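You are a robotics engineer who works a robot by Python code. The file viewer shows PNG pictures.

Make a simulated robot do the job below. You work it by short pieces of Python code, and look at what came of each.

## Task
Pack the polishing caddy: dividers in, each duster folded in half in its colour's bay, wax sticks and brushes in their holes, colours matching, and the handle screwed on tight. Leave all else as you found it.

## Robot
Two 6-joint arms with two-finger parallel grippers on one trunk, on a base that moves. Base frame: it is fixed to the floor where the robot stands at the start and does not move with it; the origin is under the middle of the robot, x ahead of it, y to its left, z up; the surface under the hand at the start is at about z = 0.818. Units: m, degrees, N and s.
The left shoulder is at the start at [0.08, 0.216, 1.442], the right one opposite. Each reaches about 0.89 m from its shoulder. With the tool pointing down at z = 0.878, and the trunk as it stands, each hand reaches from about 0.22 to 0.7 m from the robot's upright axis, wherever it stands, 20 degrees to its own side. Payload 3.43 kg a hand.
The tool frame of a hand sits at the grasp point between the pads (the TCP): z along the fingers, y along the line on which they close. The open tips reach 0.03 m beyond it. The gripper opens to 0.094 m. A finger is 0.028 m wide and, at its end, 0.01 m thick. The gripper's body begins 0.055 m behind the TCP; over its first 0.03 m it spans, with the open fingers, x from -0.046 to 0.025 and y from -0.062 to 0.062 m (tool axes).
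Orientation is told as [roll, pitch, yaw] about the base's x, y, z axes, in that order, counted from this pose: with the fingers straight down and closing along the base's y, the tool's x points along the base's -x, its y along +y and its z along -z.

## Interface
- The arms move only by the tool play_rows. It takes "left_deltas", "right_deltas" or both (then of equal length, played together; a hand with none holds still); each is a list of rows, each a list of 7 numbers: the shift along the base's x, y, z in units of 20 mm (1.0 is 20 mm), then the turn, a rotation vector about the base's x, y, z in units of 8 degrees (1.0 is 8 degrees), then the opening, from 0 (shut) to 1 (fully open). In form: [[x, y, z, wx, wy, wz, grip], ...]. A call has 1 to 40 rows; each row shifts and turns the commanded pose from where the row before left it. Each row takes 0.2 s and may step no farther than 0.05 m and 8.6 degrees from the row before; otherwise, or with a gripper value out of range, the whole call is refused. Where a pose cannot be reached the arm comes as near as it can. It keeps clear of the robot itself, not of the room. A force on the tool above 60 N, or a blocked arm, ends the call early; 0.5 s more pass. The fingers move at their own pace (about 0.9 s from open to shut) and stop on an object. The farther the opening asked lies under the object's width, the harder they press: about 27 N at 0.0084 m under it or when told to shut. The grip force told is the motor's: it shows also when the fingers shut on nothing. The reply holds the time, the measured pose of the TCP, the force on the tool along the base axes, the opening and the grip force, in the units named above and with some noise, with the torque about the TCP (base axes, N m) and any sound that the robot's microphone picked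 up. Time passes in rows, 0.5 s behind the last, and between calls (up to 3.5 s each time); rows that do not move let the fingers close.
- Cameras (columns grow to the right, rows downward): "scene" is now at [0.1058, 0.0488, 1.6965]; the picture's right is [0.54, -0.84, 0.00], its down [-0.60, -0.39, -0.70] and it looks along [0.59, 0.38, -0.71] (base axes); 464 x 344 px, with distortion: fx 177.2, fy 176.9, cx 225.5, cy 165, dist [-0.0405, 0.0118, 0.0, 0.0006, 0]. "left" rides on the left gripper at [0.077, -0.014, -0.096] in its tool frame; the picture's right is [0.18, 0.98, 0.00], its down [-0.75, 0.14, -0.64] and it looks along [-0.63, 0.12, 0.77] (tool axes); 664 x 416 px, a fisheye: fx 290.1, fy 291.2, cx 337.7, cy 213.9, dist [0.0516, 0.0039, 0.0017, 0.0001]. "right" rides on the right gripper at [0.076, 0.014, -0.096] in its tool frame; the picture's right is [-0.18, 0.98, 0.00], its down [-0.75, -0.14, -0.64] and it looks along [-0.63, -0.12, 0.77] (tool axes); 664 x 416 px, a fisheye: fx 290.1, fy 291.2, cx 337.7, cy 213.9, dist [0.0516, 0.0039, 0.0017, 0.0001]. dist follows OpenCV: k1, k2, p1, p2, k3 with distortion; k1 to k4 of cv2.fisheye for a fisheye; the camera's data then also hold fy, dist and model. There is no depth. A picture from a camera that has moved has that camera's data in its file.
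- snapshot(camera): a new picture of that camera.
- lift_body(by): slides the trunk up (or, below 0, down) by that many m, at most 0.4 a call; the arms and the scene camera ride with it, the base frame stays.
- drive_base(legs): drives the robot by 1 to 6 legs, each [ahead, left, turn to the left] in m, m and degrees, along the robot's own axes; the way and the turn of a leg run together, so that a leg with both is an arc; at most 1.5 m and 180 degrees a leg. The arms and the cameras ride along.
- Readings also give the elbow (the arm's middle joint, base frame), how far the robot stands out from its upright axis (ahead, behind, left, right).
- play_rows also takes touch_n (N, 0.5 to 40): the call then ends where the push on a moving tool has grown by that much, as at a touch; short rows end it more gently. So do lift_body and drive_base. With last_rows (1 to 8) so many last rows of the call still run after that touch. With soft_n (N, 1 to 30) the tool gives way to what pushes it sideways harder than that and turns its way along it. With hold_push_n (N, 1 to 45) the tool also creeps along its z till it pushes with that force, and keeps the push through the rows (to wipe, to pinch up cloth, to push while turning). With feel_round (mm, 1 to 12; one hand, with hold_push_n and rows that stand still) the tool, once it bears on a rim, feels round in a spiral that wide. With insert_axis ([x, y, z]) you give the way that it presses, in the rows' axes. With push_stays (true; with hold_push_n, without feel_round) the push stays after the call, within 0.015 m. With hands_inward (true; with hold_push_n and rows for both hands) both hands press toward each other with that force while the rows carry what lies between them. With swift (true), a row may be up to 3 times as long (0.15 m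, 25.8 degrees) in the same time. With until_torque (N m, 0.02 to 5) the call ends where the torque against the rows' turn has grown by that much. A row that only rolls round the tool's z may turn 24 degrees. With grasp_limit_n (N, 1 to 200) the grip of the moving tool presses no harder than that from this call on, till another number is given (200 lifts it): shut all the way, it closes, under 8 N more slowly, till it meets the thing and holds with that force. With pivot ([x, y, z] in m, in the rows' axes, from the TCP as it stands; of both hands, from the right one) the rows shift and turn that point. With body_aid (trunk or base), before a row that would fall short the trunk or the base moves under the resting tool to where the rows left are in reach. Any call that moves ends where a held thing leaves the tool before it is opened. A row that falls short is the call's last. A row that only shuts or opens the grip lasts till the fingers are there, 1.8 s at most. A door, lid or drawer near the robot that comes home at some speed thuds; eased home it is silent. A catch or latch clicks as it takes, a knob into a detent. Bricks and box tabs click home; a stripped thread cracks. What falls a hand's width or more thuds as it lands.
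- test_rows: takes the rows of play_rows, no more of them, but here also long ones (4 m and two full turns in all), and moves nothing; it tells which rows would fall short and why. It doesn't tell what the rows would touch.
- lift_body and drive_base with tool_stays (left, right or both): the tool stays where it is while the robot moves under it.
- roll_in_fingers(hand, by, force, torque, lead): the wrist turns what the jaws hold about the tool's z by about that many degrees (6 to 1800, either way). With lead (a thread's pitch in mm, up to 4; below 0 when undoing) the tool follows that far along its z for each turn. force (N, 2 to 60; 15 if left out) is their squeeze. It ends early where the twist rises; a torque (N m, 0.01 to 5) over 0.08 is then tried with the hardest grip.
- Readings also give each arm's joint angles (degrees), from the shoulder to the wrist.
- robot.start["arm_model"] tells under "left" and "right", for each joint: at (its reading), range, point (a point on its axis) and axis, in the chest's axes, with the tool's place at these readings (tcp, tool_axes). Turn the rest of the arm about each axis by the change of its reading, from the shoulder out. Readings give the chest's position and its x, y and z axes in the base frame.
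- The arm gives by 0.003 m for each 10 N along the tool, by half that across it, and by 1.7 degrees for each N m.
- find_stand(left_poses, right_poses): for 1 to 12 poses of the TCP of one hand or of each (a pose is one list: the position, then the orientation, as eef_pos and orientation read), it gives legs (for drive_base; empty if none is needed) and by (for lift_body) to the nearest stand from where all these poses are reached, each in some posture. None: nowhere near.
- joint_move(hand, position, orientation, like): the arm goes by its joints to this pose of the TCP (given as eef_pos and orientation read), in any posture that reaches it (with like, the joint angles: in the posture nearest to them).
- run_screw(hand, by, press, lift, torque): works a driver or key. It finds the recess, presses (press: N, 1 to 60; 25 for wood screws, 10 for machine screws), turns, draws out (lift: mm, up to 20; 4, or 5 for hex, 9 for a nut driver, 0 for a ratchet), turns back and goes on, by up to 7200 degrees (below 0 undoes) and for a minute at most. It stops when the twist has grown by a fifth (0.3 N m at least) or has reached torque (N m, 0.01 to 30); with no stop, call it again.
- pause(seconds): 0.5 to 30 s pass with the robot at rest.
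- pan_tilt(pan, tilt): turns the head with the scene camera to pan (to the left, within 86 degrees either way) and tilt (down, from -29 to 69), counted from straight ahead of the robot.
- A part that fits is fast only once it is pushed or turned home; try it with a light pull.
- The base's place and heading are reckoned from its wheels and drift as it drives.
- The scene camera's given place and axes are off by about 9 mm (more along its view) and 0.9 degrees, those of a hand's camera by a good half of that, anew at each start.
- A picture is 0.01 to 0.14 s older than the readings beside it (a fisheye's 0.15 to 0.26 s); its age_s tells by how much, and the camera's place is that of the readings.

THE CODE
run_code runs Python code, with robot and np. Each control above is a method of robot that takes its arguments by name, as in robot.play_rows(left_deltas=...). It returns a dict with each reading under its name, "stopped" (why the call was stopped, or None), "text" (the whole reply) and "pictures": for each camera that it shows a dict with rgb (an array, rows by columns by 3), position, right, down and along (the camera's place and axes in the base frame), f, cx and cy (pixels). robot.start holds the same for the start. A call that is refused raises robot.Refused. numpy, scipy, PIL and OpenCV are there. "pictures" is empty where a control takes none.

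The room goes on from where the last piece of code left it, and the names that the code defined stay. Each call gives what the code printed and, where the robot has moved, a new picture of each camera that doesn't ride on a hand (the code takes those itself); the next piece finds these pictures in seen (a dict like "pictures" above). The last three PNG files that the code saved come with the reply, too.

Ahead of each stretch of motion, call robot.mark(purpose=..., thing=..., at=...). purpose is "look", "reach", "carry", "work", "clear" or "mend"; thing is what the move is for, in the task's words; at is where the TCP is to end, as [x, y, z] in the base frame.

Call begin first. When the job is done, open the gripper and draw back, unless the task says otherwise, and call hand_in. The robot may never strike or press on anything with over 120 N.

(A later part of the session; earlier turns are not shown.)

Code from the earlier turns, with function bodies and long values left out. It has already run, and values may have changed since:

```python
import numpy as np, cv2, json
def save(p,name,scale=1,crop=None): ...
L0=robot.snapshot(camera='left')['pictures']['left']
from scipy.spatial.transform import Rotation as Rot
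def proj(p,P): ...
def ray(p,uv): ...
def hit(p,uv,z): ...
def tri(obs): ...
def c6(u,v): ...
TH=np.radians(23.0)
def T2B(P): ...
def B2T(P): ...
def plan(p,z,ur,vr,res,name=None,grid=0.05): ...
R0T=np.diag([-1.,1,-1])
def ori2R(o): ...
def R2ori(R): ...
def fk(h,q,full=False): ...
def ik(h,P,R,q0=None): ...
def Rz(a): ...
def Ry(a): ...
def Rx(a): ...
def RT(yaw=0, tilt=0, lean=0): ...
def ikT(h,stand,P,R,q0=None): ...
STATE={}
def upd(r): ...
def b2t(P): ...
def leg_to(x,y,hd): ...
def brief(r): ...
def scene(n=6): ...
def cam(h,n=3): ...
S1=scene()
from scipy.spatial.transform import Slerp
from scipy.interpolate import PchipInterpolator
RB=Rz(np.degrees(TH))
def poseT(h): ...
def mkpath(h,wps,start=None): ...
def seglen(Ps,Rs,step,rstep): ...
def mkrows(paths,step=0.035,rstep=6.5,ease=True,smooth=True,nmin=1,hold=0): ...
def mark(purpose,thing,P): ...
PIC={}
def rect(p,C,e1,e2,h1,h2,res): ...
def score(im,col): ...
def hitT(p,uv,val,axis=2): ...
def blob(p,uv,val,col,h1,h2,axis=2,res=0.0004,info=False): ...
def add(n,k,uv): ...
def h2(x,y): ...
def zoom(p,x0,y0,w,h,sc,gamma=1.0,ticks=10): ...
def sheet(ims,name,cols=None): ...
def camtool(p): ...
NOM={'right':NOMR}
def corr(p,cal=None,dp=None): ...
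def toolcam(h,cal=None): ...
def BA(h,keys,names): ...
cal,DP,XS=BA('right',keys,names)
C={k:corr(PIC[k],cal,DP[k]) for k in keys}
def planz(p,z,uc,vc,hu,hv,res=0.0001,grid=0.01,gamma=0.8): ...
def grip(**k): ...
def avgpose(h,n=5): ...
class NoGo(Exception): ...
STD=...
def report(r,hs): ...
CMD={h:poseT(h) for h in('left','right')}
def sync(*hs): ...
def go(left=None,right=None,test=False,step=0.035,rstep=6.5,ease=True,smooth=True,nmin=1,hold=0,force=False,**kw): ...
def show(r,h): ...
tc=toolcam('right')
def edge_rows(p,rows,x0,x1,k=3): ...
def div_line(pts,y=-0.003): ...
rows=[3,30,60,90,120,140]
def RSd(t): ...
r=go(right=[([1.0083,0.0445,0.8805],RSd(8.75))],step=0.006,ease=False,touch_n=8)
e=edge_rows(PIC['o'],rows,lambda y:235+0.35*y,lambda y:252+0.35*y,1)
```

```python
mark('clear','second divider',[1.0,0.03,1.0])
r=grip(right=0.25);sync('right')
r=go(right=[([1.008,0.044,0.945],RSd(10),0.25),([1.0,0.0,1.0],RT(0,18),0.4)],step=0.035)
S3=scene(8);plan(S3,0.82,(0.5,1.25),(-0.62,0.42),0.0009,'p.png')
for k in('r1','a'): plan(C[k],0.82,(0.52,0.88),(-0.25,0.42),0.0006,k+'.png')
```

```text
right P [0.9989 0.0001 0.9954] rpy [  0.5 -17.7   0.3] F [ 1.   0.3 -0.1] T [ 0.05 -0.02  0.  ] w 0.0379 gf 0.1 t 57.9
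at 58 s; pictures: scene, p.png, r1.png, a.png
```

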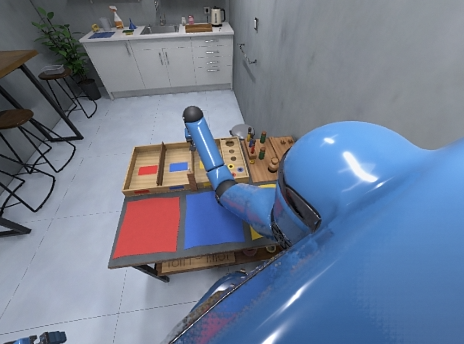

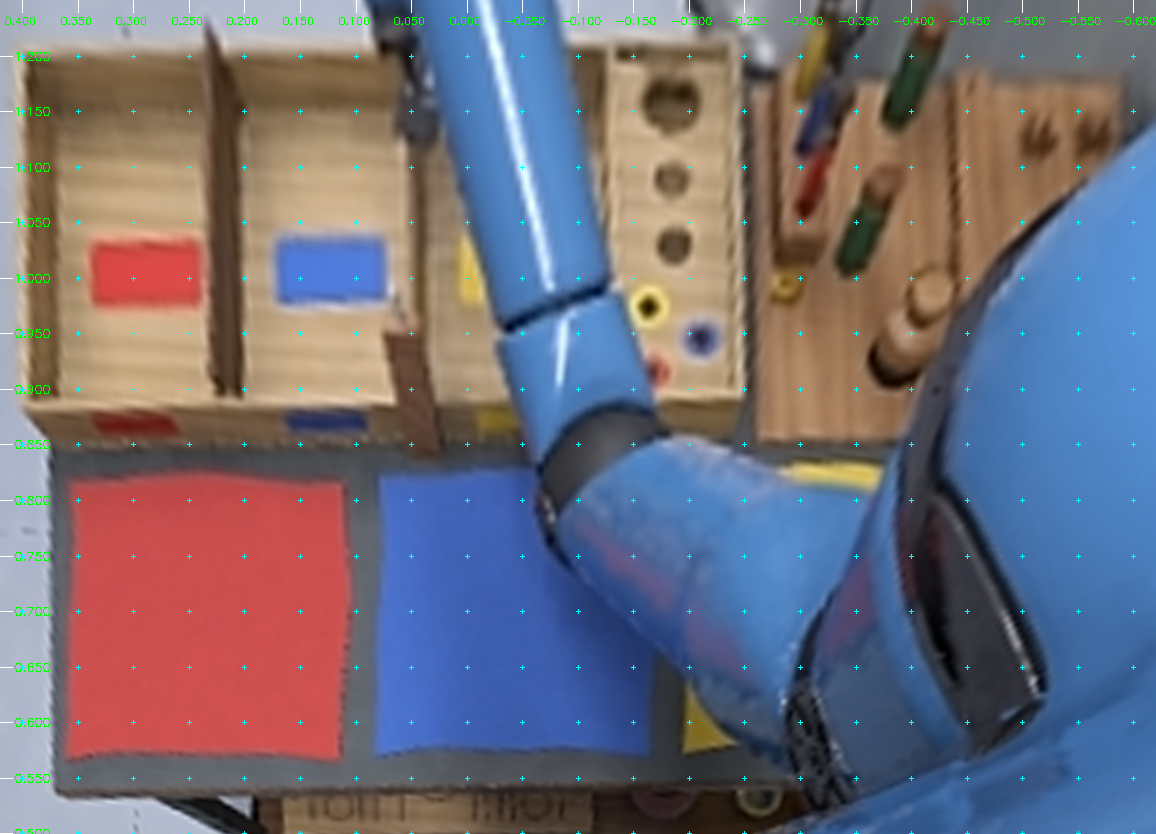

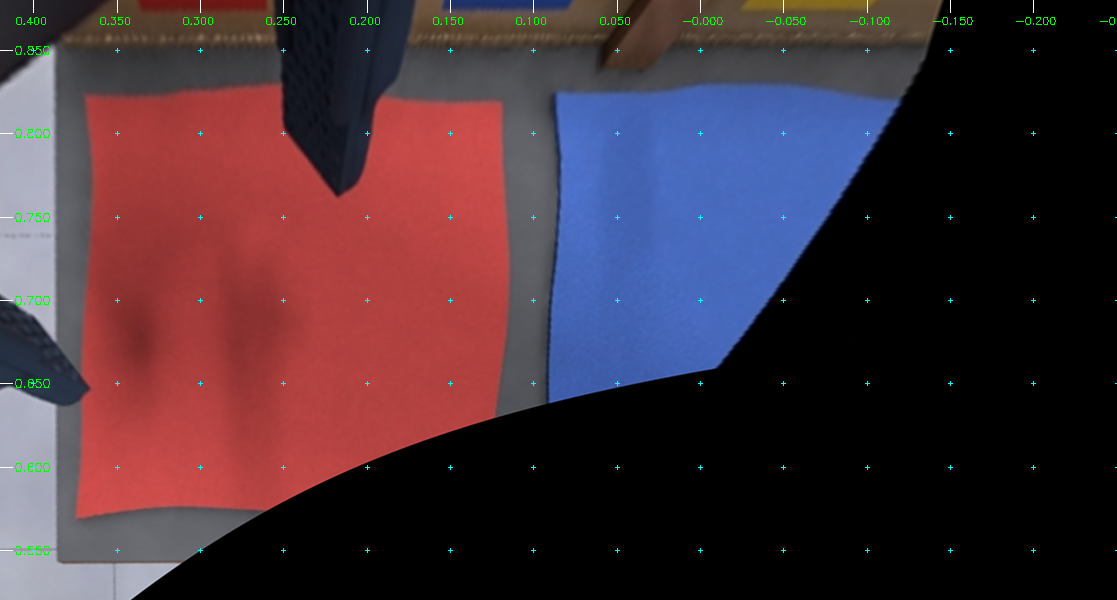

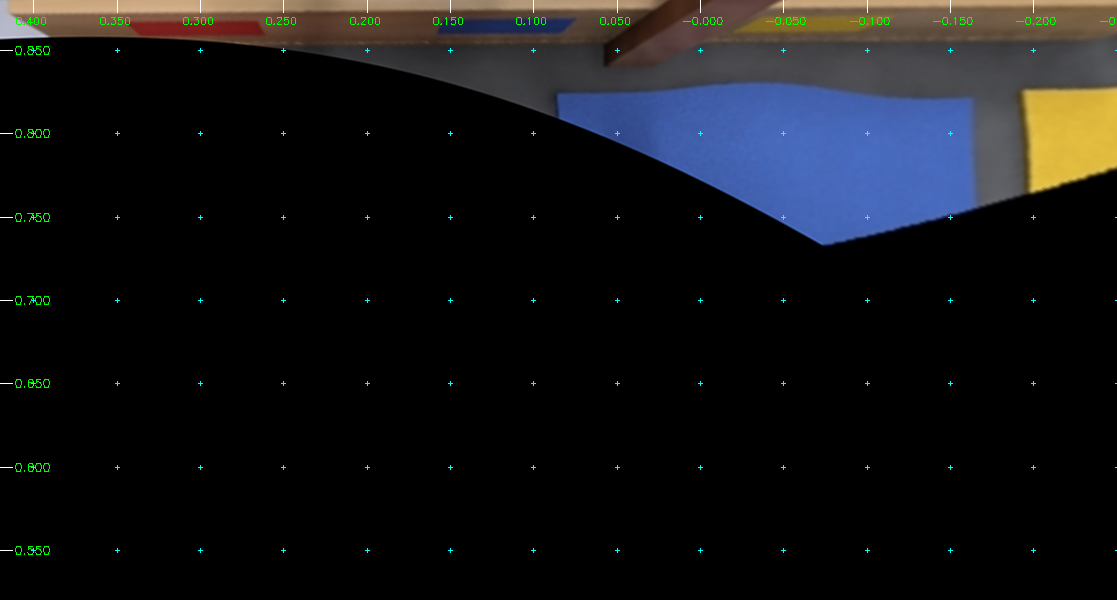

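```python
from scipy.optimize import differential_evolution
def arm(h,stand,P,R):
    u,v,psi,zc=stand;s=1 if h=='left' else -1;c,sn=np.cos(np.radians(psi)),np.sin(np.radians(psi))
    S=np.array([u+0.0797*c-s*0.2156*sn,v+0.0797*sn+s*0.2156*c,zc]);P=np.array(P,float)
    W=P-0.205*R[:,2];d=W-S;rr=np.hypot(d[0],d[1]);D=np.hypot(rr,d[2]);e=np.array([d[0],d[1],0])/rr
    cb=np.clip((D*D-0.3641**2-0.3196**2)/(2*0.3641*0.3196),-1,1);b=np.arccos(cb)
    a1=np.arctan2(d[2],rr)-np.arctan2(0.3196*np.sin(b),0.3641+0.3196*cb)
    E=S+0.3641*(e*np.cos(a1)+np.array([0,0,np.sin(a1)]));inc=a1+b+np.radians(6.67)
    f=e*np.cos(inc)+np.array([0,0,np.sin(inc)]);j6=np.degrees(np.arccos(np.clip(f@R[:,2],-1,1)))
    az=(np.degrees(np.arctan2(d[1],d[0]))-psi+180)%360-180
    cm=P+R@np.array([0.08,-s*0.014,-0.097])
    caps=[(S,E,0.062),(E-f*0.0+np.array([0,0,-0.02]),W,0.043),(W,P-0.085*R[:,2],0.047),(cm,cm-0.04*R[:,0],0.024),(P-0.05*R[:,2],P+0.015*R[:,2],0.02)]
    return dict(S=S,E=E,W=W,D=D,j6=j6,j4=np.degrees(b)+12.53,az=az,caps=caps)
def segd(p1,q1,p2,q2):
    d1=q1-p1;d2=q2-p2;r=p1-p2;a=d1@d1;e=d2@d2;f=d2@r;c=d1@r;b=d1@d2;den=a*e-b*b
    s=min(1,max(0,(b*f-c*e)/den)) if den>1e-12 else 0;t=(b*s+f)/e
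    if t<0: t=0;s=min(1,max(0,-c/a))
    elif t>1: t=1;s=min(1,max(0,(b-c)/a))
    x=p1+d1*s-p2-d2*t;return np.sqrt(x@x)
POST=[(np.array([0.847,0.044,0.82]),np.array([0.847,0.044,0.955]),0.014),(np.array([0.847,0.044,0.95]),np.array([0.847,0.044,0.99]),0.003),(np.array([1.168,0.045,0.82]),np.array([1.168,0.045,0.955]),0.014),(np.array([1.168,0.045,0.95]),np.array([1.168,0.045,0.99]),0.003)]
def margins(stand,poses):
    A={h:arm(h,stand,*p) for h,p in poses.items()};m={}
    tor=(np.array([stand[0],stand[1],0.5]),np.array([stand[0],stand[1],stand[3]]))
    for h,a in A.items():
        k=h[0];m[k+'reach']=0.678-a['D'];m[k+'j6']=(113-a['j6'])*0.004;m[k+'j4']=(140-a['j4'])*0.004;m[k+'az']=(100-abs(a['az']))*0.004
        m[k+'elb']=a['E'][2]-0.07-0.83
        m[k+'post']=min(segd(c[0],c[1],p[0],p[1])-c[2]-p[2] for c in a['caps'][1:] for p in POST)
        m[k+'torso']=min(segd(c[0],c[1],*tor)-c[2]-0.13 for c in a['caps'][:4])
        m[k+'wall']=min(min(c[0][1],c[1][1])-c[2] for c in a['caps'])+0.61
    if len(A)==2: m['arms']=min(segd(c[0],c[1],d[0],d[1])-c[2]-d[2] for c in A['left']['caps'] for d in A['right']['caps'])
    return m
def RTf(tilt,lean,yaw=0):
    t,l,y=np.radians([tilt,lean,yaw]);ct,st_,cl,sl,cy,sy=np.cos(t),np.sin(t),np.cos(l),np.sin(l),np.cos(y),np.sin(y)
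    return np.array([[1,0,0],[0,cl,-sl],[0,sl,cl]])@np.array([[ct,0,-st_],[0,1,0],[st_,0,ct]])@np.array([[cy,-sy,0],[sy,cy,0],[0,0,1]])@R0T
print(np.abs(RTf(20,10,5)-RT(5,20,10)).max(),{k:v for k,v in arm('right',(0.2515,-0.0647,37.7,1.323),*poseT('right')).items() if k!='caps'},STATE['right_joint angles'])
def place_frames(x,far,vs,sg,uc=1.005,half=0.095):
    near='right' if far=='left' else 'left';tf,lf,tn,ln=x;F=[]
    for dv,zt in((0,0.985),(0.0,0.94),(0.06,0.915),(0.115,0.855)):
        d={}
        for h,u,t,l in((far,uc+half,tf,lf),(near,uc-half,tn,ln)):
            R=RTf(t,l);d[h]=(np.array([u,vs+sg*dv,zt])-0.028*R[:,2],R)
        F.append(d)
    return F
def solve(far,vs,sg,psi_rng):
    def cost(x,show=False):
        stand=(0.25,x[0],x[1],x[2]);ms=[margins(stand,f) for f in place_frames(x[3:],far,vs,sg)]
        m={k:min(a[k] for a in ms) for k in ms[0]}
        if show: print({k:round(v,3) for k,v in m.items() if v<0.04})
        return -min(min(m.values()),0.02)*1000+0.15*np.linalg.norm(x[3:])
    r=differential_evolution(cost,[(-0.3,0.7),psi_rng,(1.1,1.45),(0,50),(-30,30),(0,45),(-25,25)],popsize=8,maxiter=45,seed=1,tol=1e-3,polish=False)
    print(far,vs,sg,r.x.round(2),round(r.fun,1));cost(r.x,True);return r.x
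import time;t=time.time()
solve('left',0.07,1,(-60,0));print(time.time()-t)
```

```text
2.220446049250313e-16 {'S': array([ 0.4464, -0.1865,  1.323 ]), 'E': array([ 0.6692, -0.1027,  1.0475]), 'W': array([ 0.9365, -0.002 ,  1.1907]), 'D': np.float64(0.5401852447995344), 'j6': np.float64(106.38520433068204), 'j4': np.float64(88.33099710581834), 'az': np.float64(-17.066042026284777)} [17.0, 34.9, 0.0, 88.5, -6.0, -106.5, 18.0]
left 0.07 1 [  0.24 -26.44   1.21  20.26 -19.66  14.9    3.68] -15.2
{'lreach': np.float64(0.023), 'ltorso': np.float64(0.038), 'rreach': np.float64(0.02), 'rj6': np.float64(0.024), 'rpost': np.float64(0.021), 'rtorso': np.float64(0.023), 'arms': np.float64(0.026)}
11.996321439743042
at 58 s; pictures: none, as the robot has not moved
```

```python
WALLS=[(0.2105,0.003,0.896),(0.0443,0.003,0.896),(0.377,0.004,0.872),(-0.125,0.004,0.872)]
def hand_pts(P,R,h,w=0.012):
    s=1 if h=='left' else -1;pts=[]
    for sx in(-1,1):
        for sy in(-1,1):
            for z,th,xx in((0.03,0.01,0.014),(0.012,0.01,0.014),(0.011,0.016,0.017),(-0.015,0.018,0.017),(-0.05,0.02,0.017)): pts.append([sx*xx,sy*(w+th),z])
    for y in np.linspace(-0.047,0.047,7):
        for x in(-0.046,0.025): pts.append([x,y,-0.055])
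    for y in(-0.016,0,0.016):
        for x,z in((0.095,-0.085),(0.07,-0.075)): pts.append([x,y-s*0.014,z])
    return np.array(P)+np.array(pts)@R.T
def wallm(poses):
    m=1
    for h,(P,R) in poses.items():
        X=hand_pts(P,R,h,0.008)
        for v,t,zt in WALLS:
            m=min(m,np.min(np.hypot(np.maximum(np.abs(X[:,1]-v)-t,0),np.maximum(X[:,2]-zt,0))+np.maximum(0.86-X[:,0],0)))
        m=min(m,np.min(np.hypot(np.maximum(np.abs(X[:,0]-0.857)-0.004,0),np.maximum(X[:,2]-0.872,0))))
    return m
def tipframe(far,uc,v,zt,x,half=0.095):
    near='right' if far=='left' else 'left';d={}
    for h,u,t,l in((far,uc+half,x[0],x[1]),(near,uc-half,x[2],x[3])):
        R=RTf(t,l);d[h]=(np.array([u,v,zt])-0.028*R[:,2],R)
    return d
def solve2(far,vc,vs,sg,psi_rng,vr=(-0.25,0.7),seed=1,it=40):
    def cost(x,show=False):
        s1=(0.25,x[0],x[1],x[2]);s0=(0.25,x[0],x[1],x[7]);a=x[3:7]
        fr=[tipframe(far,1.005,vs+sg*dv,zt,a) for dv,zt in((0,0.94),(0.115,0.855))]
        ms=[margins(s1,f) for f in fr]+[margins(s0,tipframe(far,0.70,vc,0.82,[0,0,0,0]))]
        m={k:min(q[k] for q in ms) for k in ms[0]};m['bay']=wallm(fr[1])+0.008
        if show: print({k:round(float(v),3) for k,v in m.items() if v<0.04},[min(q,key=q.get) for q in ms])
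        return -min(min(m.values()),0.02)*1000+0.1*np.linalg.norm(a)
    r=differential_evolution(cost,[vr,psi_rng,(1.1,1.4),(0,45),(-25,25),(0,40),(-20,20),(1.25,1.5)],popsize=7,maxiter=it,seed=seed,tol=1e-3,polish=False)
    print(far,vc,vs,sg,r.x.round(2),round(r.fun,1));cost(r.x,True);return r.x
t=time.time()
SOL={}
SOL['Yl']=solve2('left',-0.32,0.018,-1,(-55,0))
SOL['Bl']=solve2('left',-0.037,0.068,1,(-55,0))
SOL['Br']=solve2('right',-0.037,0.068,1,(0,55))
print(time.time()-t)
```

```text
left -0.32 0.018 -1 [  0.05 -36.99   1.2   11.99 -10.38  18.31  11.97   1.32] -5.3
{'lreach': 0.012, 'lj6': 0.028, 'lpost': 0.012, 'ltorso': 0.038, 'rreach': 0.009, 'rj6': 0.014, 'rpost': 0.028, 'rtorso': 0.01, 'arms': 0.012, 'bay': 0.008} ['rreach', 'lpost', 'lreach']
left -0.037 0.068 1 [  0.19 -26.17   1.16  13.59 -13.22  13.44   6.64   1.42] -5.6
{'lreach': 0.008, 'lpost': 0.035, 'ltorso': 0.038, 'rreach': 0.015, 'rj6': 0.027, 'rpost': 0.021, 'rtorso': 0.02, 'arms': 0.012, 'bay': 0.008} ['lreach', 'arms', 'lreach']
right -0.037 0.068 1 [-0.18 40.73  1.18 30.47 24.67 24.58 -1.34  1.32] -1.0
{'rreach': 0.006, 'rj6': 0.011, 'rpost': 0.008, 'rtorso': 0.038, 'lreach': 0.008, 'lj6': 0.015, 'lpost': 0.011, 'ltorso': 0.006, 'arms': 0.022, 'bay': 0.008} ['lpost', 'rreach', 'ltorso']
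28.085890293121338
at 58 s; pictures: none, as the robot has not moved
```

```python
SOL['Rl-']=solve2('left',0.2445,0.352,-1,(-55,0))
SOL['Rl+']=solve2('left',0.2445,0.235,1,(-55,0))
SOL['Rr+']=solve2('right',0.2445,0.235,1,(0,55))
```

```text
left 0.2445 0.352 -1 [  0.4  -33.09   1.15  13.76 -10.26  13.97  10.19   1.44] -5.6
{'lreach': 0.011, 'lj6': 0.023, 'ltorso': 0.038, 'rreach': 0.009, 'rtorso': 0.017, 'arms': 0.009, 'bay': 0.008} ['rreach', 'lreach', 'rtorso']
left 0.2445 0.235 1 [  0.41 -29.31   1.16  18.47  -9.1   11.16   8.43   1.39] -5.5
{'lreach': 0.011, 'ltorso': 0.038, 'rreach': 0.008, 'rj6': 0.035, 'rtorso': 0.023, 'arms': 0.008, 'bay': 0.008} ['lreach', 'arms', 'rtorso']
right 0.2445 0.235 1 [ 0.17 25.65  1.11 20.06 14.43  6.92 -9.82  1.36] -5.3
{'rreach': 0.009, 'rtorso': 0.038, 'lreach': 0.01, 'lj6': 0.029, 'ltorso': 0.012, 'arms': 0.009, 'bay': 0.008} ['lreach', 'rreach', 'arms']
at 58 s; pictures: none, as the robot has not moved
```

```python
sheet([zoom(S1,150,245,110,99,8,0.7),zoom(S3,150,245,110,99,8,0.7)],'z1.png')
LL=cam('left');save(LL,'l.png',2)
print(B2T(S1['position']),B2T(S3['position']))
```

```text
[ 0.3595 -0.0585  1.6897] [ 0.3597 -0.0586  1.5717]
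at 58 s; pictures: z1.png, l.png
```

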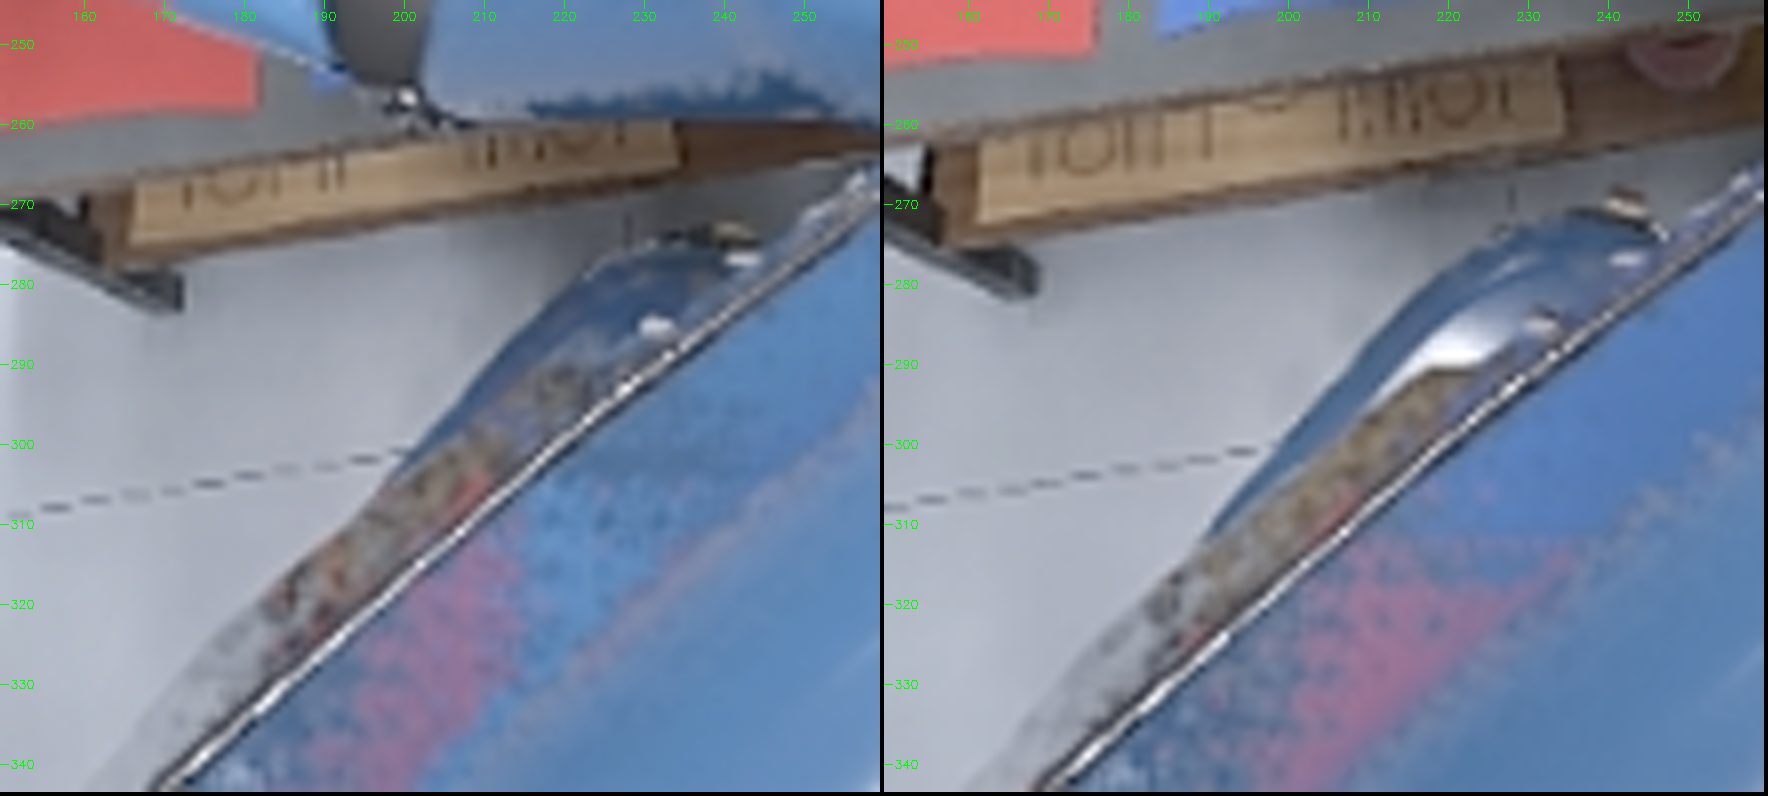

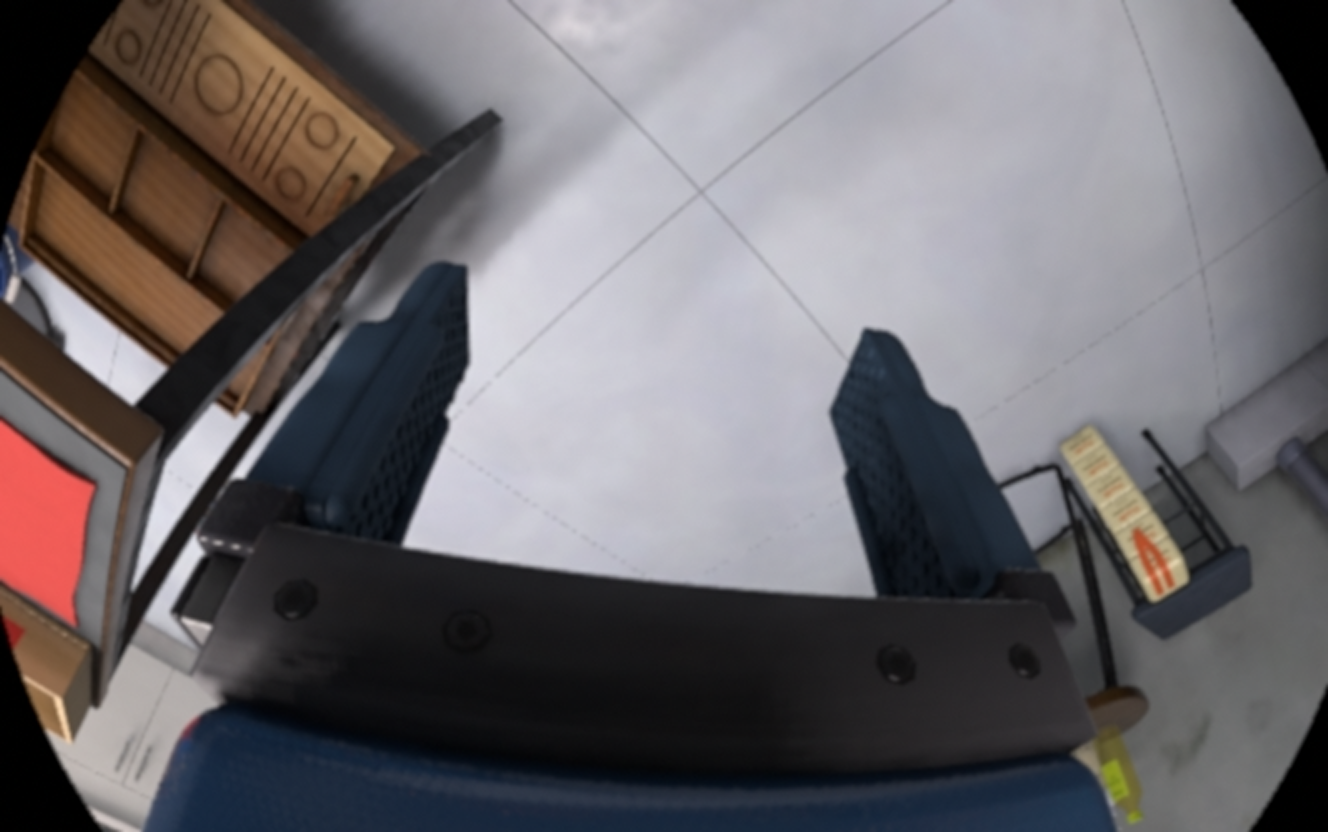

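```python
for z in(0.05,0.15,0.3):
    print(z,hitT(S3,[[238,270],[242,268.5],[225,274],[207,293]],z)[:,:2].tolist())
print('shelf',hitT(S3,[[238,262.5],[200,269],[160,275.5]],0.29)[:,:2])
print('leg',hitT(S3,[[168,281]],0.0))
for a,b in(((241,272.7),(242,270)),((228,275.2),(227,273.5))):
    X,e=tri([(S1,a),(S3,b)]);print(B2T(X),e)
```

```text
0.05 [[0.5848042330699448, -0.18214451569350273], [0.590921262038961, -0.2139391215793174], [0.5708076886573568, -0.08149585204656701], [0.46930934711339056, 0.05928084397268511]]
0.15 [[0.5700110281530354, -0.17402587098578892], [0.5757260705958628, -0.20373106332847324], [0.5569342803109008, -0.07999143245858348], [0.46210600129857454, 0.051533985646542865]]
0.3 [[0.5478212207776714, -0.16184790392421822], [0.5529332834312154, -0.18841897595220697], [0.5361241677912166, -0.07773480307660817], [0.4513009825763505, 0.03991369815732948]]
shelf [[ 0.5921 -0.17  ]
 [ 0.5848  0.077 ]
 [ 0.5776  0.3281]]
leg [[0.583  0.3516 0.    ]]
[ 0.5746 -0.2081  0.0926] [array([-0., -0.]), array([0., 0.])]
[ 0.5592 -0.0984  0.1594] [array([-0.6,  0.4]), array([ 0.6, -0.4])]
at 58 s; pictures: none, as the robot has not moved
```

```python
HP={h:hand_pts(np.zeros(3),np.eye(3),h,0.008) for h in('left','right')}
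def wallm(poses,vmid):
    m=1
    for h,(P,R) in poses.items():
        X=P+HP[h]@R.T
        for v,t,zt in WALLS:
            dv=(X[:,1]-v)*np.sign(vmid-v)-t;dz=X[:,2]-zt
            m=min(m,np.min(np.maximum(np.maximum(dv,dz),0.855-X[:,0])))
        m=min(m,np.min(np.maximum(np.abs(X[:,0]-0.857)-0.004,X[:,2]-0.872)))
    return m
UN,UF=0.903,1.088
def tipframe(far,du,v,zt,x):
    near='right' if far=='left' else 'left';d={}
    for h,u,t,l,y in((far,UF+du,x[0],x[1],x[4]),(near,UN+du,x[2],x[3],x[5])):
        R=RTf(t,l,y);d[h]=(np.array([u,v,zt])-0.028*R[:,2],R)
    return d
from scipy.optimize import minimize
def solve3(far,vc,vs,sg,x0,u0=0.253,show=True):
    def ms_(x):
        s1=(u0,x[0],x[1]*100,x[2]);s0=(u0,x[0],x[1]*100,x[3]);a=x[4:10]*100
        fr=[tipframe(far,0,vs+sg*dv,zt,a) for dv,zt in((0,0.935),(0.112,0.858))]
        ms=[margins(s1,f) for f in fr]+[margins(s0,tipframe(far,-0.302,vc,0.82,[0]*6))]
        ms[1]['bay']=wallm(fr[1],vs+sg*0.05)+0.006
        return ms
    f=lambda y:-y[-1]*100+0.6*np.sum(y[4:8]**2)+1.5*np.sum(y[8:10]**2)
    cons={'type':'ineq','fun':lambda y:100*(np.array([v for m in ms_(y) for v in m.values()])-y[-1])}
    r=minimize(f,np.r_[x0,0],constraints=[cons],method='SLSQP',options=dict(maxiter=80,ftol=1e-5))
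    x=r.x;print(far,vc,vs,sg,'v0 %.3f psi %.1f zc %.3f zc0 %.3f'%(x[0],x[1]*100,x[2],x[3]),'ang',(x[4:10]*100).round(1),'m %.4f'%x[-1])
    for m in ms_(x): print('     ',{k:round(float(v),3) for k,v in m.items() if v<x[-1]+0.008})
    return x
def x0_(s): return np.r_[s[0],s[1]/100,s[2],s[7],s[3:7]/100,0,0]
S3X={}
for k,a in dict({'Yl':('left',-0.32,0.018,-1),'Bl':('left',-0.037,0.068,1),'Br':('right',-0.037,0.068,1),'Rl-':('left',0.2445,0.352,-1),'Rl+':('left',0.2445,0.235,1),'Rr+':('right',0.2445,0.235,1)}).items():
    S3X[k]=solve3(*a,x0_(SOL[k]))
```

```text
left -0.32 0.018 -1 v0 -0.027 psi -21.6 zc 1.179 zc0 1.342 ang [ 10.7 -51.4  13.8  -3.1  -0.   -9.9] m 0.0129
      {'rreach': 0.013, 'rpost': 0.015, 'rtorso': 0.013}
      {'lreach': 0.013, 'lpost': 0.013, 'bay': 0.013}
      {'lreach': 0.013, 'rj6': 0.013}
left -0.037 0.068 1 v0 0.190 psi -27.5 zc 1.232 zc0 1.337 ang [19.3  7.2 11.1 28.   2.4 -0. ] m 0.0117
      {'lreach': 0.012, 'rpost': 0.012}
      {'rreach': 0.012, 'rpost': 0.012, 'arms': 0.012, 'bay': 0.012}
      {'rj6': 0.012}
right -0.037 0.068 1 v0 -0.142 psi 27.6 zc 1.118 zc0 1.399 ang [24.9 46.6  7.5 27.9 12.2  4. ] m 0.0166
      {'lreach': 0.017, 'lj6': 0.017, 'lpost': 0.017, 'arms': 0.017}
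      {'rreach': 0.017, 'lpost': 0.017, 'arms': 0.017, 'bay': 0.017}
      {'ltorso': 0.017, 'arms': 0.017}
left 0.2445 0.352 -1 v0 0.533 psi -27.2 zc 1.065 zc0 1.367 ang [ 17.1 -50.9  12.1 -41.   -9.6 -10.3] m 0.0174
      {'rreach': 0.017, 'rj6': 0.017, 'rtorso': 0.017, 'arms': 0.024}
      {'lreach': 0.017, 'relb': 0.021, 'arms': 0.02, 'bay': 0.017}
      {'lreach': 0.024}
left 0.2445 0.235 1 v0 0.391 psi -36.3 zc 1.239 zc0 1.445 ang [22.3 18.5 21.7 39.7  7.5  3.9] m 0.0141
      {'lreach': 0.014}
      {'rreach': 0.014, 'arms': 0.014, 'bay': 0.014}
      {'rtorso': 0.014}
right 0.2445 0.235 1 v0 0.148 psi 27.9 zc 1.205 zc0 1.374 ang [15.3 32.8 13.3 18.   2.5  4.3] m 0.0142
      {'rpost': 0.014, 'lreach': 0.014, 'ltorso': 0.014, 'arms': 0.014}
      {'rreach': 0.014, 'bay': 0.014}
      {'ltorso': 0.014, 'arms': 0.015}
at 58 s; pictures: none, as the robot has not moved
```

```python
ARC=[(0,0.945),(0.055,0.92),(0.112,0.858)]
def solve4(far,vc,vs,sg,x0,u0=0.253):
    def ms_(x):
        s1=(u0,x[0],x[1]*100,x[2]);s0=(u0,x[0],x[1]*100,x[3]);a=x[4:10]*100;b=x[10:16]*100
        fr=[tipframe(far,0,vs+sg*dv,zt,a+(b-a)*i/2) for i,(dv,zt) in enumerate(ARC)]
        ms=[margins(s1,f) for f in fr]+[margins(s0,tipframe(far,-0.302,vc,0.82,[0]*6))]
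        for i in(1,2): ms[i]['bay']=wallm(fr[i],vs+sg*0.05)+0.008
        return ms
    wt=np.array([1,2,1,2,4,4]*2)
    f=lambda y:-y[-1]*100+1.5*np.sum(wt*y[4:16]**2)
    cons={'type':'ineq','fun':lambda y:100*(np.array([v for m in ms_(y) for v in m.values()])-y[-1])}
    r=minimize(f,np.r_[x0,0],constraints=[cons],method='SLSQP',options=dict(maxiter=80,ftol=1e-5))
    x=r.x;print(far,vc,vs,sg,'v0 %.3f psi %.1f zc %.3f zc0 %.3f'%(x[0],x[1]*100,x[2],x[3]),'ang',(x[4:10]*100).round(1),(x[10:16]*100).round(1),'m %.4f'%x[-1])
    for m in ms_(x): print('     ',{k:round(float(v),3) for k,v in m.items() if v<x[-1]+0.008})
    return x
S4={}
for k,a in dict({'Yl':('left',-0.32,0.027,-1),'Bl':('left',-0.037,0.062,1),'Rl-':('left',0.2445,0.358,-1),'Rl+':('left',0.2445,0.228,1)}).items():
    x0=x0_(SOL[k]);S4[k]=solve4(*a,np.r_[x0,x0[4:]])
```

```text
left -0.32 0.027 -1 v0 -0.029 psi -24.5 zc 1.251 zc0 1.350 ang [ 6.1 -6.3 12.1 20.4 -0.  -0. ] [ 14.2 -19.3  13.7  -0.8   0.   -0.2] m 0.0202
      {'lreach': 0.02, 'rreach': 0.02, 'rpost': 0.023, 'rtorso': 0.02, 'arms': 0.02}
      {'lreach': 0.027, 'rreach': 0.025, 'rtorso': 0.022, 'arms': 0.021}
      {'lreach': 0.02, 'lpost': 0.02, 'rreach': 0.02, 'rtorso': 0.024, 'arms': 0.02, 'bay': 0.02}
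      {'lreach': 0.02, 'rj6': 0.02}
left -0.037 0.062 1 v0 0.284 psi -38.9 zc 1.191 zc0 1.344 ang [ 13.  -10.   16.4  -1.6   0.    0. ] [10.2  7.5 19.7 19.8  1.3  0.9] m 0.0199
      {'lreach': 0.02, 'rreach': 0.02, 'rpost': 0.02, 'rtorso': 0.026, 'arms': 0.024}
      {'lreach': 0.023, 'rreach': 0.024, 'rpost': 0.02, 'rtorso': 0.024, 'arms': 0.02}
      {'lreach': 0.02, 'rreach': 0.02, 'rpost': 0.028, 'rtorso': 0.022, 'arms': 0.02, 'bay': 0.02}
      {'rj6': 0.027}
left 0.2445 0.358 -1 v0 0.495 psi -35.9 zc 1.135 zc0 1.384 ang [ 8.  -8.  15.   6.3  0.  -0. ] [ 13.8 -25.4  15.3 -18.2  -3.8  -4.9] m 0.0227
      {'lreach': 0.023, 'lj6': 0.023, 'rreach': 0.023, 'rtorso': 0.023, 'arms': 0.023}
      {'lreach': 0.027, 'rreach': 0.025, 'rtorso': 0.024, 'arms': 0.027}
      {'lreach': 0.023, 'rreach': 0.023, 'rtorso': 0.025, 'arms': 0.023, 'bay': 0.023}
      {}
left 0.2445 0.228 1 v0 0.429 psi -38.0 zc 1.195 zc0 1.388 ang [12.6 -7.7 15.7  3.4 -0.   0. ] [10.7 10.8 19.7 25.2  2.   2.4] m 0.0206
      {'lreach': 0.021, 'rreach': 0.021, 'rtorso': 0.026, 'arms': 0.027}
      {'lreach': 0.024, 'rreach': 0.026, 'rtorso': 0.025, 'arms': 0.021}
      {'lreach': 0.021, 'rreach': 0.021, 'rtorso': 0.023, 'arms': 0.021, 'bay': 0.021}
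      {'rtorso': 0.021}
at 58 s; pictures: none, as the robot has not moved
```

```python
def cur_stand():
    x,y,hd=STATE['robot x, y, heading'];p=B2T(STATE['chest position']);return (p[0],p[1],hd-np.degrees(TH),p[2])
def check(left=None,right=None,stand=None,start=None,vmid=None,thr=0.02):
    stand=stand or cur_stand();start=start or CMD
    paths={h:mkpath(h,w,start[h]) for h,w in(('left',left),('right',right)) if w is not None}
    L=np.max([seglen(p[0],p[1],0.035,6.5) for p in paths.values()],0);s=np.r_[0,np.cumsum(L)];ts=np.linspace(0,s[-1],40);worst={}
    tr={h:(PchipInterpolator(s,p[0])(ts),Slerp(s,Rot.from_matrix(np.array(p[1])))(ts).as_matrix()) for h,p in paths.items()}
    for i in range(len(ts)):
        ps={h:(tr[h][0][i],tr[h][1][i]) if h in tr else start[h] for h in('left','right')}
        m=margins(stand,ps)
        if vmid is not None: m['bay']=wallm(ps,vmid)
        for k,v in m.items():
            if k not in worst or v<worst[k][0]: worst[k]=(round(float(v),3),i)
    print('   margins',{k:v for k,v in worst.items() if v[0]<thr});return worst
def carry_pose(P,R,s_from,s_to):
    C0=Rz(s_from[2]);C1=Rz(s_to[2]);c0=np.array([s_from[0],s_from[1],s_from[3]]);c1=np.array([s_to[0],s_to[1],s_to[3]])
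    return c1+C1@C0.T@(np.array(P)-c0),C1@C0.T@R
SY=(0.253,-0.03,-24.5,1.423);s0=cur_stand();s1=s0[:3]+(1.423,)
st_={h:carry_pose(*CMD[h],s0,s1) for h in CMD}
tl=carry_pose([0.745,-0.26,0.99],RT(0,5),SY,s1);tr_=carry_pose([0.585,-0.335,0.99],RT(0,12),SY,s1);print(tl[0],tr_[0])
mid=Rz(30)@RT(0,22)
WL=[([0.55,0.43,1.0],Rz(50)@RT(0,8),0.7),(tl[0],tl[1],0.45)];WR=[([0.82,0.04,1.065],mid,0.45),(tr_[0],tr_[1],0.45)]
check(WL,WR,s1,st_,thr=0.04)
for f in np.linspace(0,1,7):
    s=tuple(np.array(s1)+(np.array(SY)-np.array(s1))*f);m=margins(s,{'left':carry_pose(*tl,s1,s),'right':carry_pose(*tr_,s1,s)});print({k:round(float(v),3) for k,v in m.items() if v<0.04})
```

```text
[0.6845 0.2617 0.99  ] [0.6762 0.0852 0.99  ]
   margins {'lj6': (-0.009, 2), 'ltorso': (0.036, 39), 'rj6': (0.007, 29), 'rtorso': (0.038, 39), 'arms': (0.038, 39)}
{'lj6': 0.02, 'ltorso': 0.036, 'rj6': 0.015, 'rtorso': 0.038, 'arms': 0.038}
{'lj6': 0.02, 'ltorso': 0.036, 'rj6': 0.015, 'rtorso': 0.038, 'arms': 0.038}
{'lj6': 0.02, 'ltorso': 0.036, 'rj6': 0.015, 'rtorso': 0.038, 'arms': 0.038}
{'lj6': 0.02, 'lpost': 0.033, 'ltorso': 0.036, 'rj6': 0.015, 'rtorso': 0.038, 'arms': 0.038}
{'lj6': 0.02, 'ltorso': 0.036, 'rj6': 0.015, 'rtorso': 0.038, 'arms': 0.038}
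{'lj6': 0.02, 'ltorso': 0.036, 'rj6': 0.015, 'rtorso': 0.038, 'arms': 0.038}
{'lj6': 0.02, 'ltorso': 0.036, 'rj6': 0.015, 'rtorso': 0.038, 'arms': 0.038}
at 58 s; pictures: none, as the robot has not moved
```

```python
mark('reach','yellow duster',[0.786,-0.32,0.85])
r=upd(robot.lift_body(by=0.10));sync();brief(r)
WL=[([0.55,0.43,1.0],Rz(55)@RT(0,14),0.7),(tl[0],tl[1],0.45)]
check(WL,WR)
r=go(WL,WR,step=0.04)
def drive(u,v,psi,**kw):
    p=T2B(np.array([u,v,0.]));r=upd(robot.drive_base(legs=[leg_to(p[0],p[1],psi+np.degrees(TH))],**kw));sync();brief(r)
    for k in r:
        if k not in STD: print('   !',k,':',r[k])
    return r
r=drive(0.25,-0.03,-24.5)
r=upd(robot.pan_tilt(pan=22,tilt=55))
S=scene();PIC['yL']=cam('left');PIC['yR']=cam('right');save(PIC['yL'],'l.png',2);save(PIC['yR'],'r.png',2)
plan(S,0.82,(0.5,1.25),(-0.62,0.42),0.0009,'p.png')
```

```text
stopped: None | t 59.6
  left [0.3259 0.4996 0.961 ] [0.0, 0.0, 61.0] F [0.0, 0.0, 0.1] w 0.0941 q [29.9, 5.6, 0.0, 109.5, 0.0, -115.0, -29.8]
  right [ 0.9979 -0.0003  1.0958] [0.5, -17.7, 23.3] F [-0.4, -0.3, 0.1] w 0.0379 q [17.0, 35.0, 0.0, 88.3, -6.1, -106.4, 18.0]
  base [ 0.2514 -0.0647] 37.7 chest z 1.4236
   margins {'lj6': (-0.007, 0), 'rj6': (0.007, 28)}
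left P [0.6829 0.261  0.9899] rpy [ 0.2 -4.9 62. ] F [ 0.5 -0.1 -0.2] T [-0.02 -0.03 -0.03] w 0.0421 gf 0.1 t 63.3
right P [0.6791 0.0849 0.9914] rpy [ -0.2 -12.1  61.9] F [-0.2 -1.2  0.8] T [ 0.02 -0.01 -0.02] w 0.0419 gf 0.0 t 63.3
stopped: None | t 66.5
  left [ 0.7393 -0.2625  0.9909] [0.0, -4.8, 22.4] F [-0.5, -0.3, 0.2] w 0.0421 q [-27.0, 26.0, 0.0, 85.2, -4.0, -108.3, 49.8]
  right [ 0.5806 -0.3416  0.9907] [-0.2, -12.2, 22.4] F [0.0, -1.0, -0.5] w 0.0419 q [-10.4, -2.0, 0.0, 123.0, 2.8, -109.1, -12.5]
  base [ 0.2482 -0.0304] -24.9 chest z 1.4235
at 68 s; pictures: scene, l.png, r.png, p.png
```

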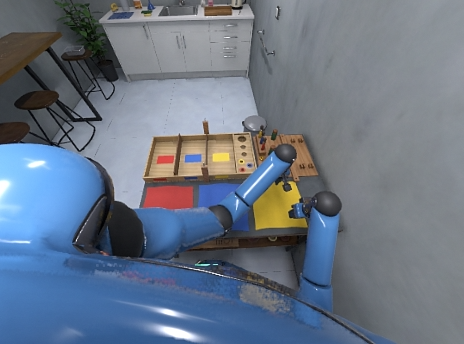

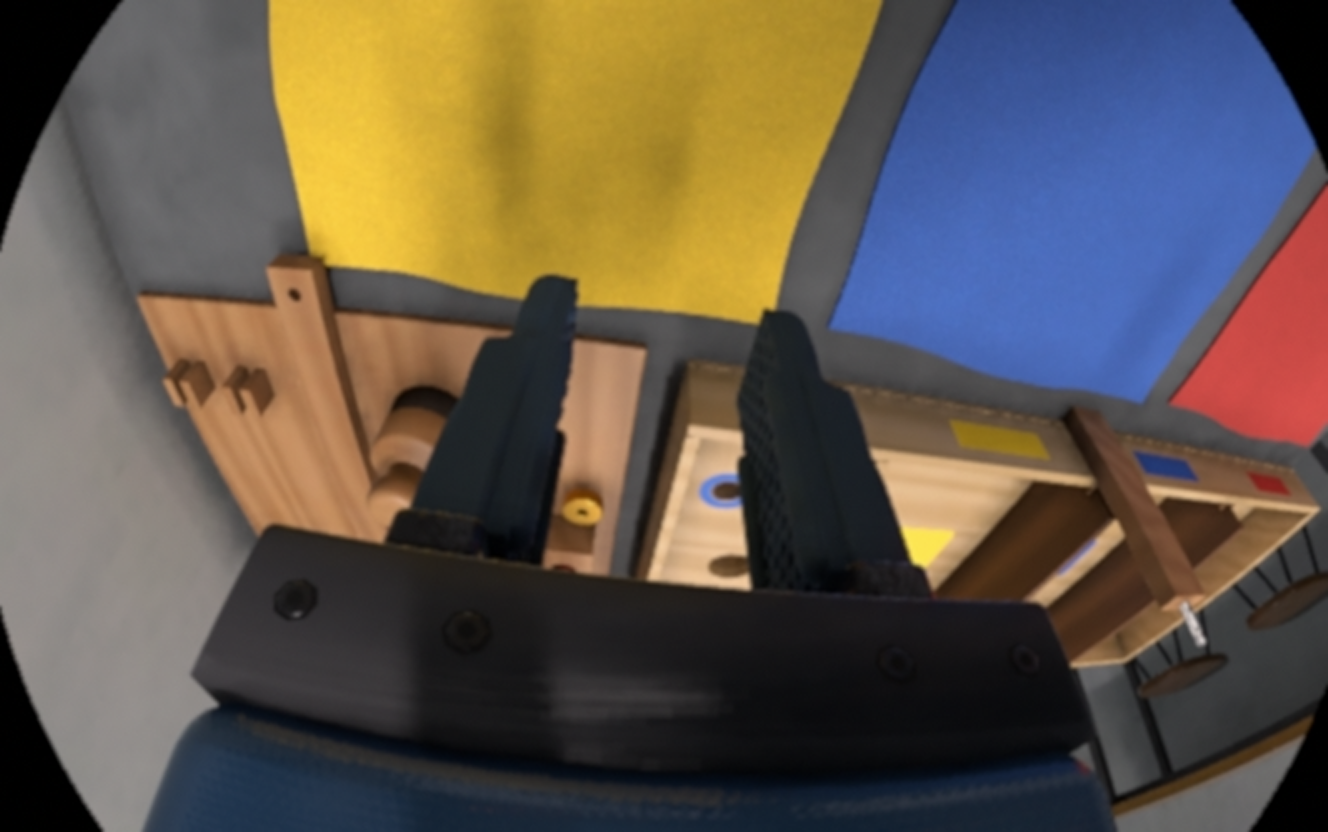

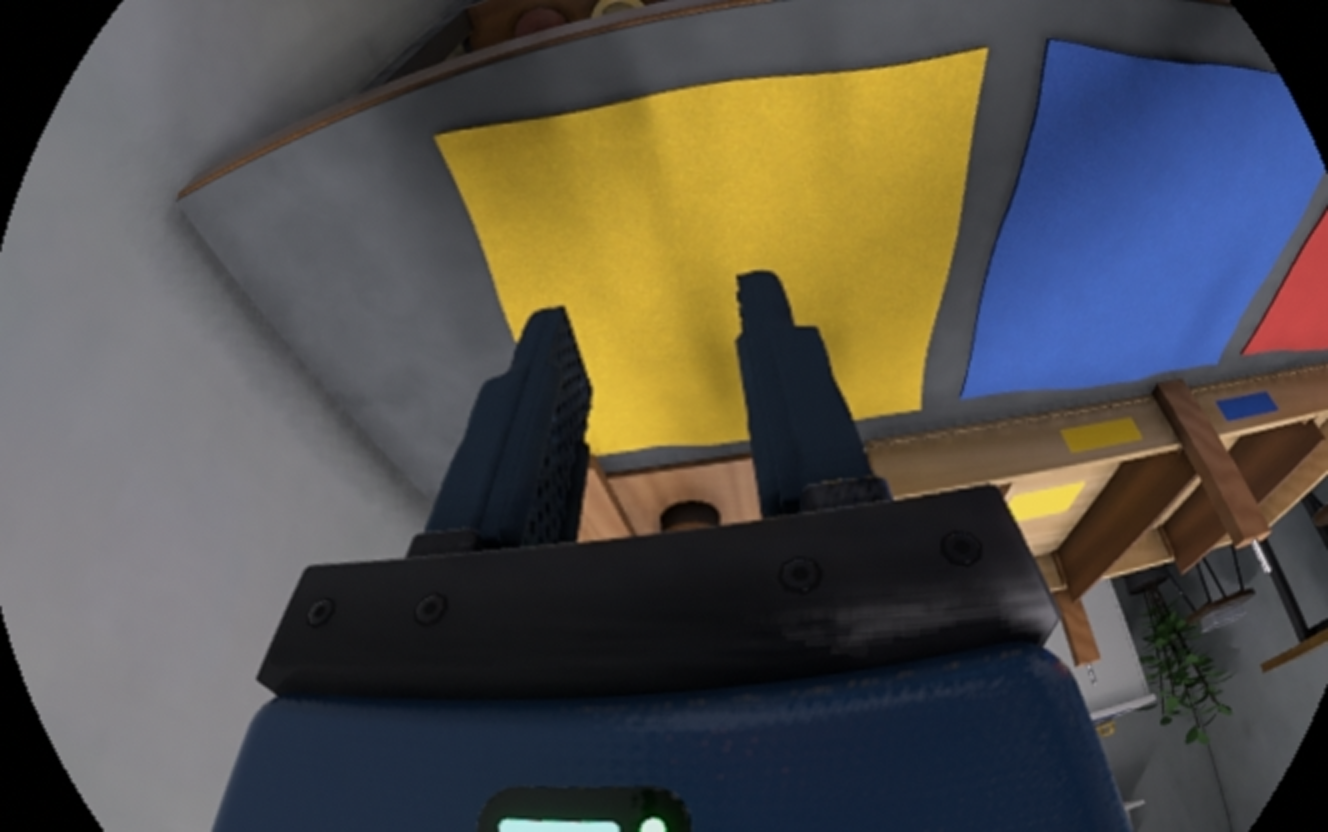

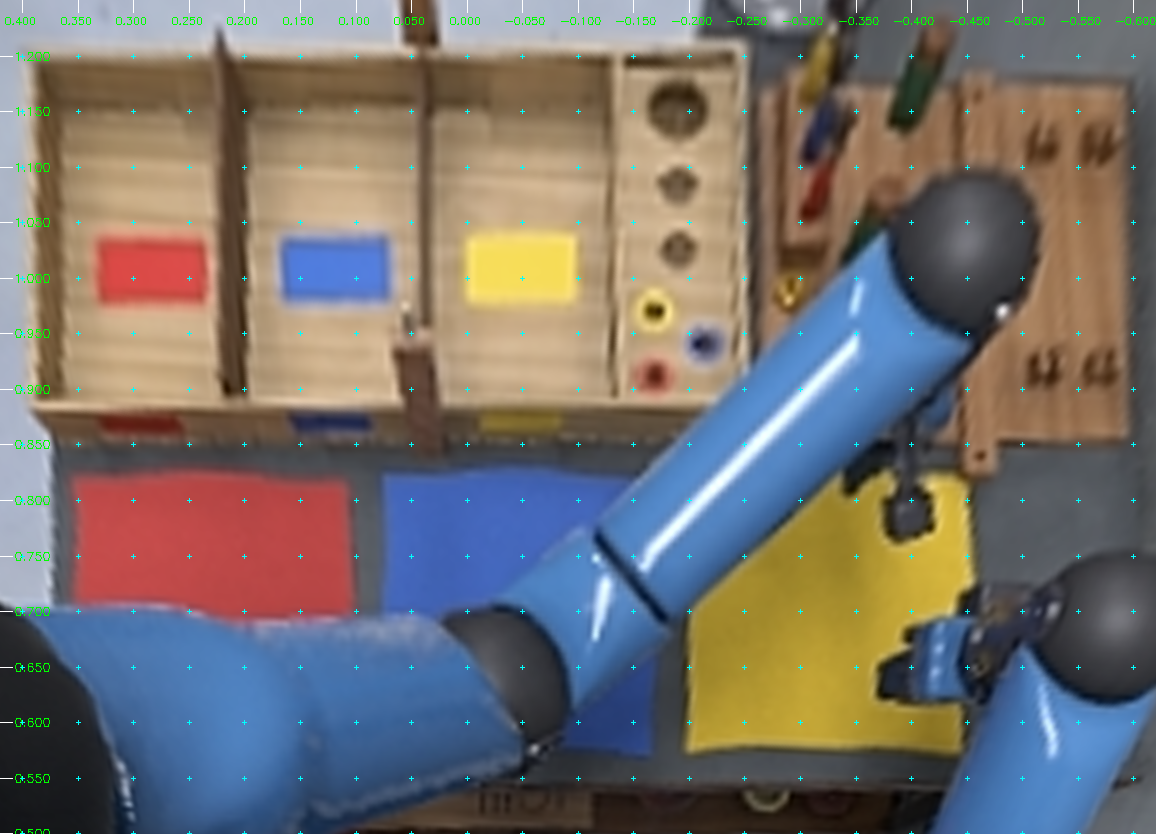

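```python
XT={n:B2T(X) for n,X in XS.items()}   # landmarks in the bench frame
OFF=np.zeros(3)
def B2Tv(P): return np.asarray(P,float)@RB
def B2T(P): return np.asarray(P,float)@RB-OFF
def T2B(P): return (np.asarray(P,float)+OFF)@RB.T
def hitT(p,uv,val,axis=2):
    d=B2Tv(ray(p,uv));o=B2T(p['position']);t=(val-o[axis])/d[:,axis];return o+d*t[:,None]
def show(r,h):
    P,R=poseT(h);e=Rot.from_matrix(R@R0T).as_euler('xyz',degrees=True)
    print(h,'P',P,'rpy',e.round(2),'F',B2Tv(r[h+'_ft_force']).round(1),'T',B2Tv(r[h+'_wrist_torque']).round(2),'w',r[h+'_width'],'gf',r[h+'_gripper_force'],'t',r['clock'])
ctl=[camtool(p) for p in(PIC['yL'],LL)]
Rl=np.array([[0.18,0.98,0],[-0.75,0.14,-0.64],[-0.63,0.12,0.77]])
M=np.diag([1,-1,1.]);A=NOM['right'][1]@M;A[0]*=-1
NOM['left']=(NOM['right'][0]*[1,-1,1],A);print(NOM['left'],ctl)
sheet([zoom(L0,200,115,70,100,6,0.6),zoom(L0,405,150,70,100,6,0.6),zoom(PIC['yL'],245,125,70,100,6,0.5),zoom(PIC['yL'],355,140,70,100,6,0.5)],'z1.png',4)
```

```text
(array([ 0.0774, -0.0138, -0.095 ]), array([[ 0.1836,  0.983 , -0.0002],
       [-0.7537,  0.1406, -0.642 ],
       [-0.631 ,  0.118 ,  0.7667]])) [(array([ 0.0766, -0.0156, -0.0938]), array([[ 0.1844,  0.9829, -0.0005],
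       [-0.7532,  0.141 , -0.6423],
       [-0.6314,  0.1188,  0.7663]])), (array([ 0.0755, -0.0137, -0.0965]), array([[ 0.1813,  0.9834,  0.0007],
       [-0.7531,  0.1391, -0.6431],
       [-0.6325,  0.1161,  0.7658]]))]
at 68 s; pictures: z1.png
```

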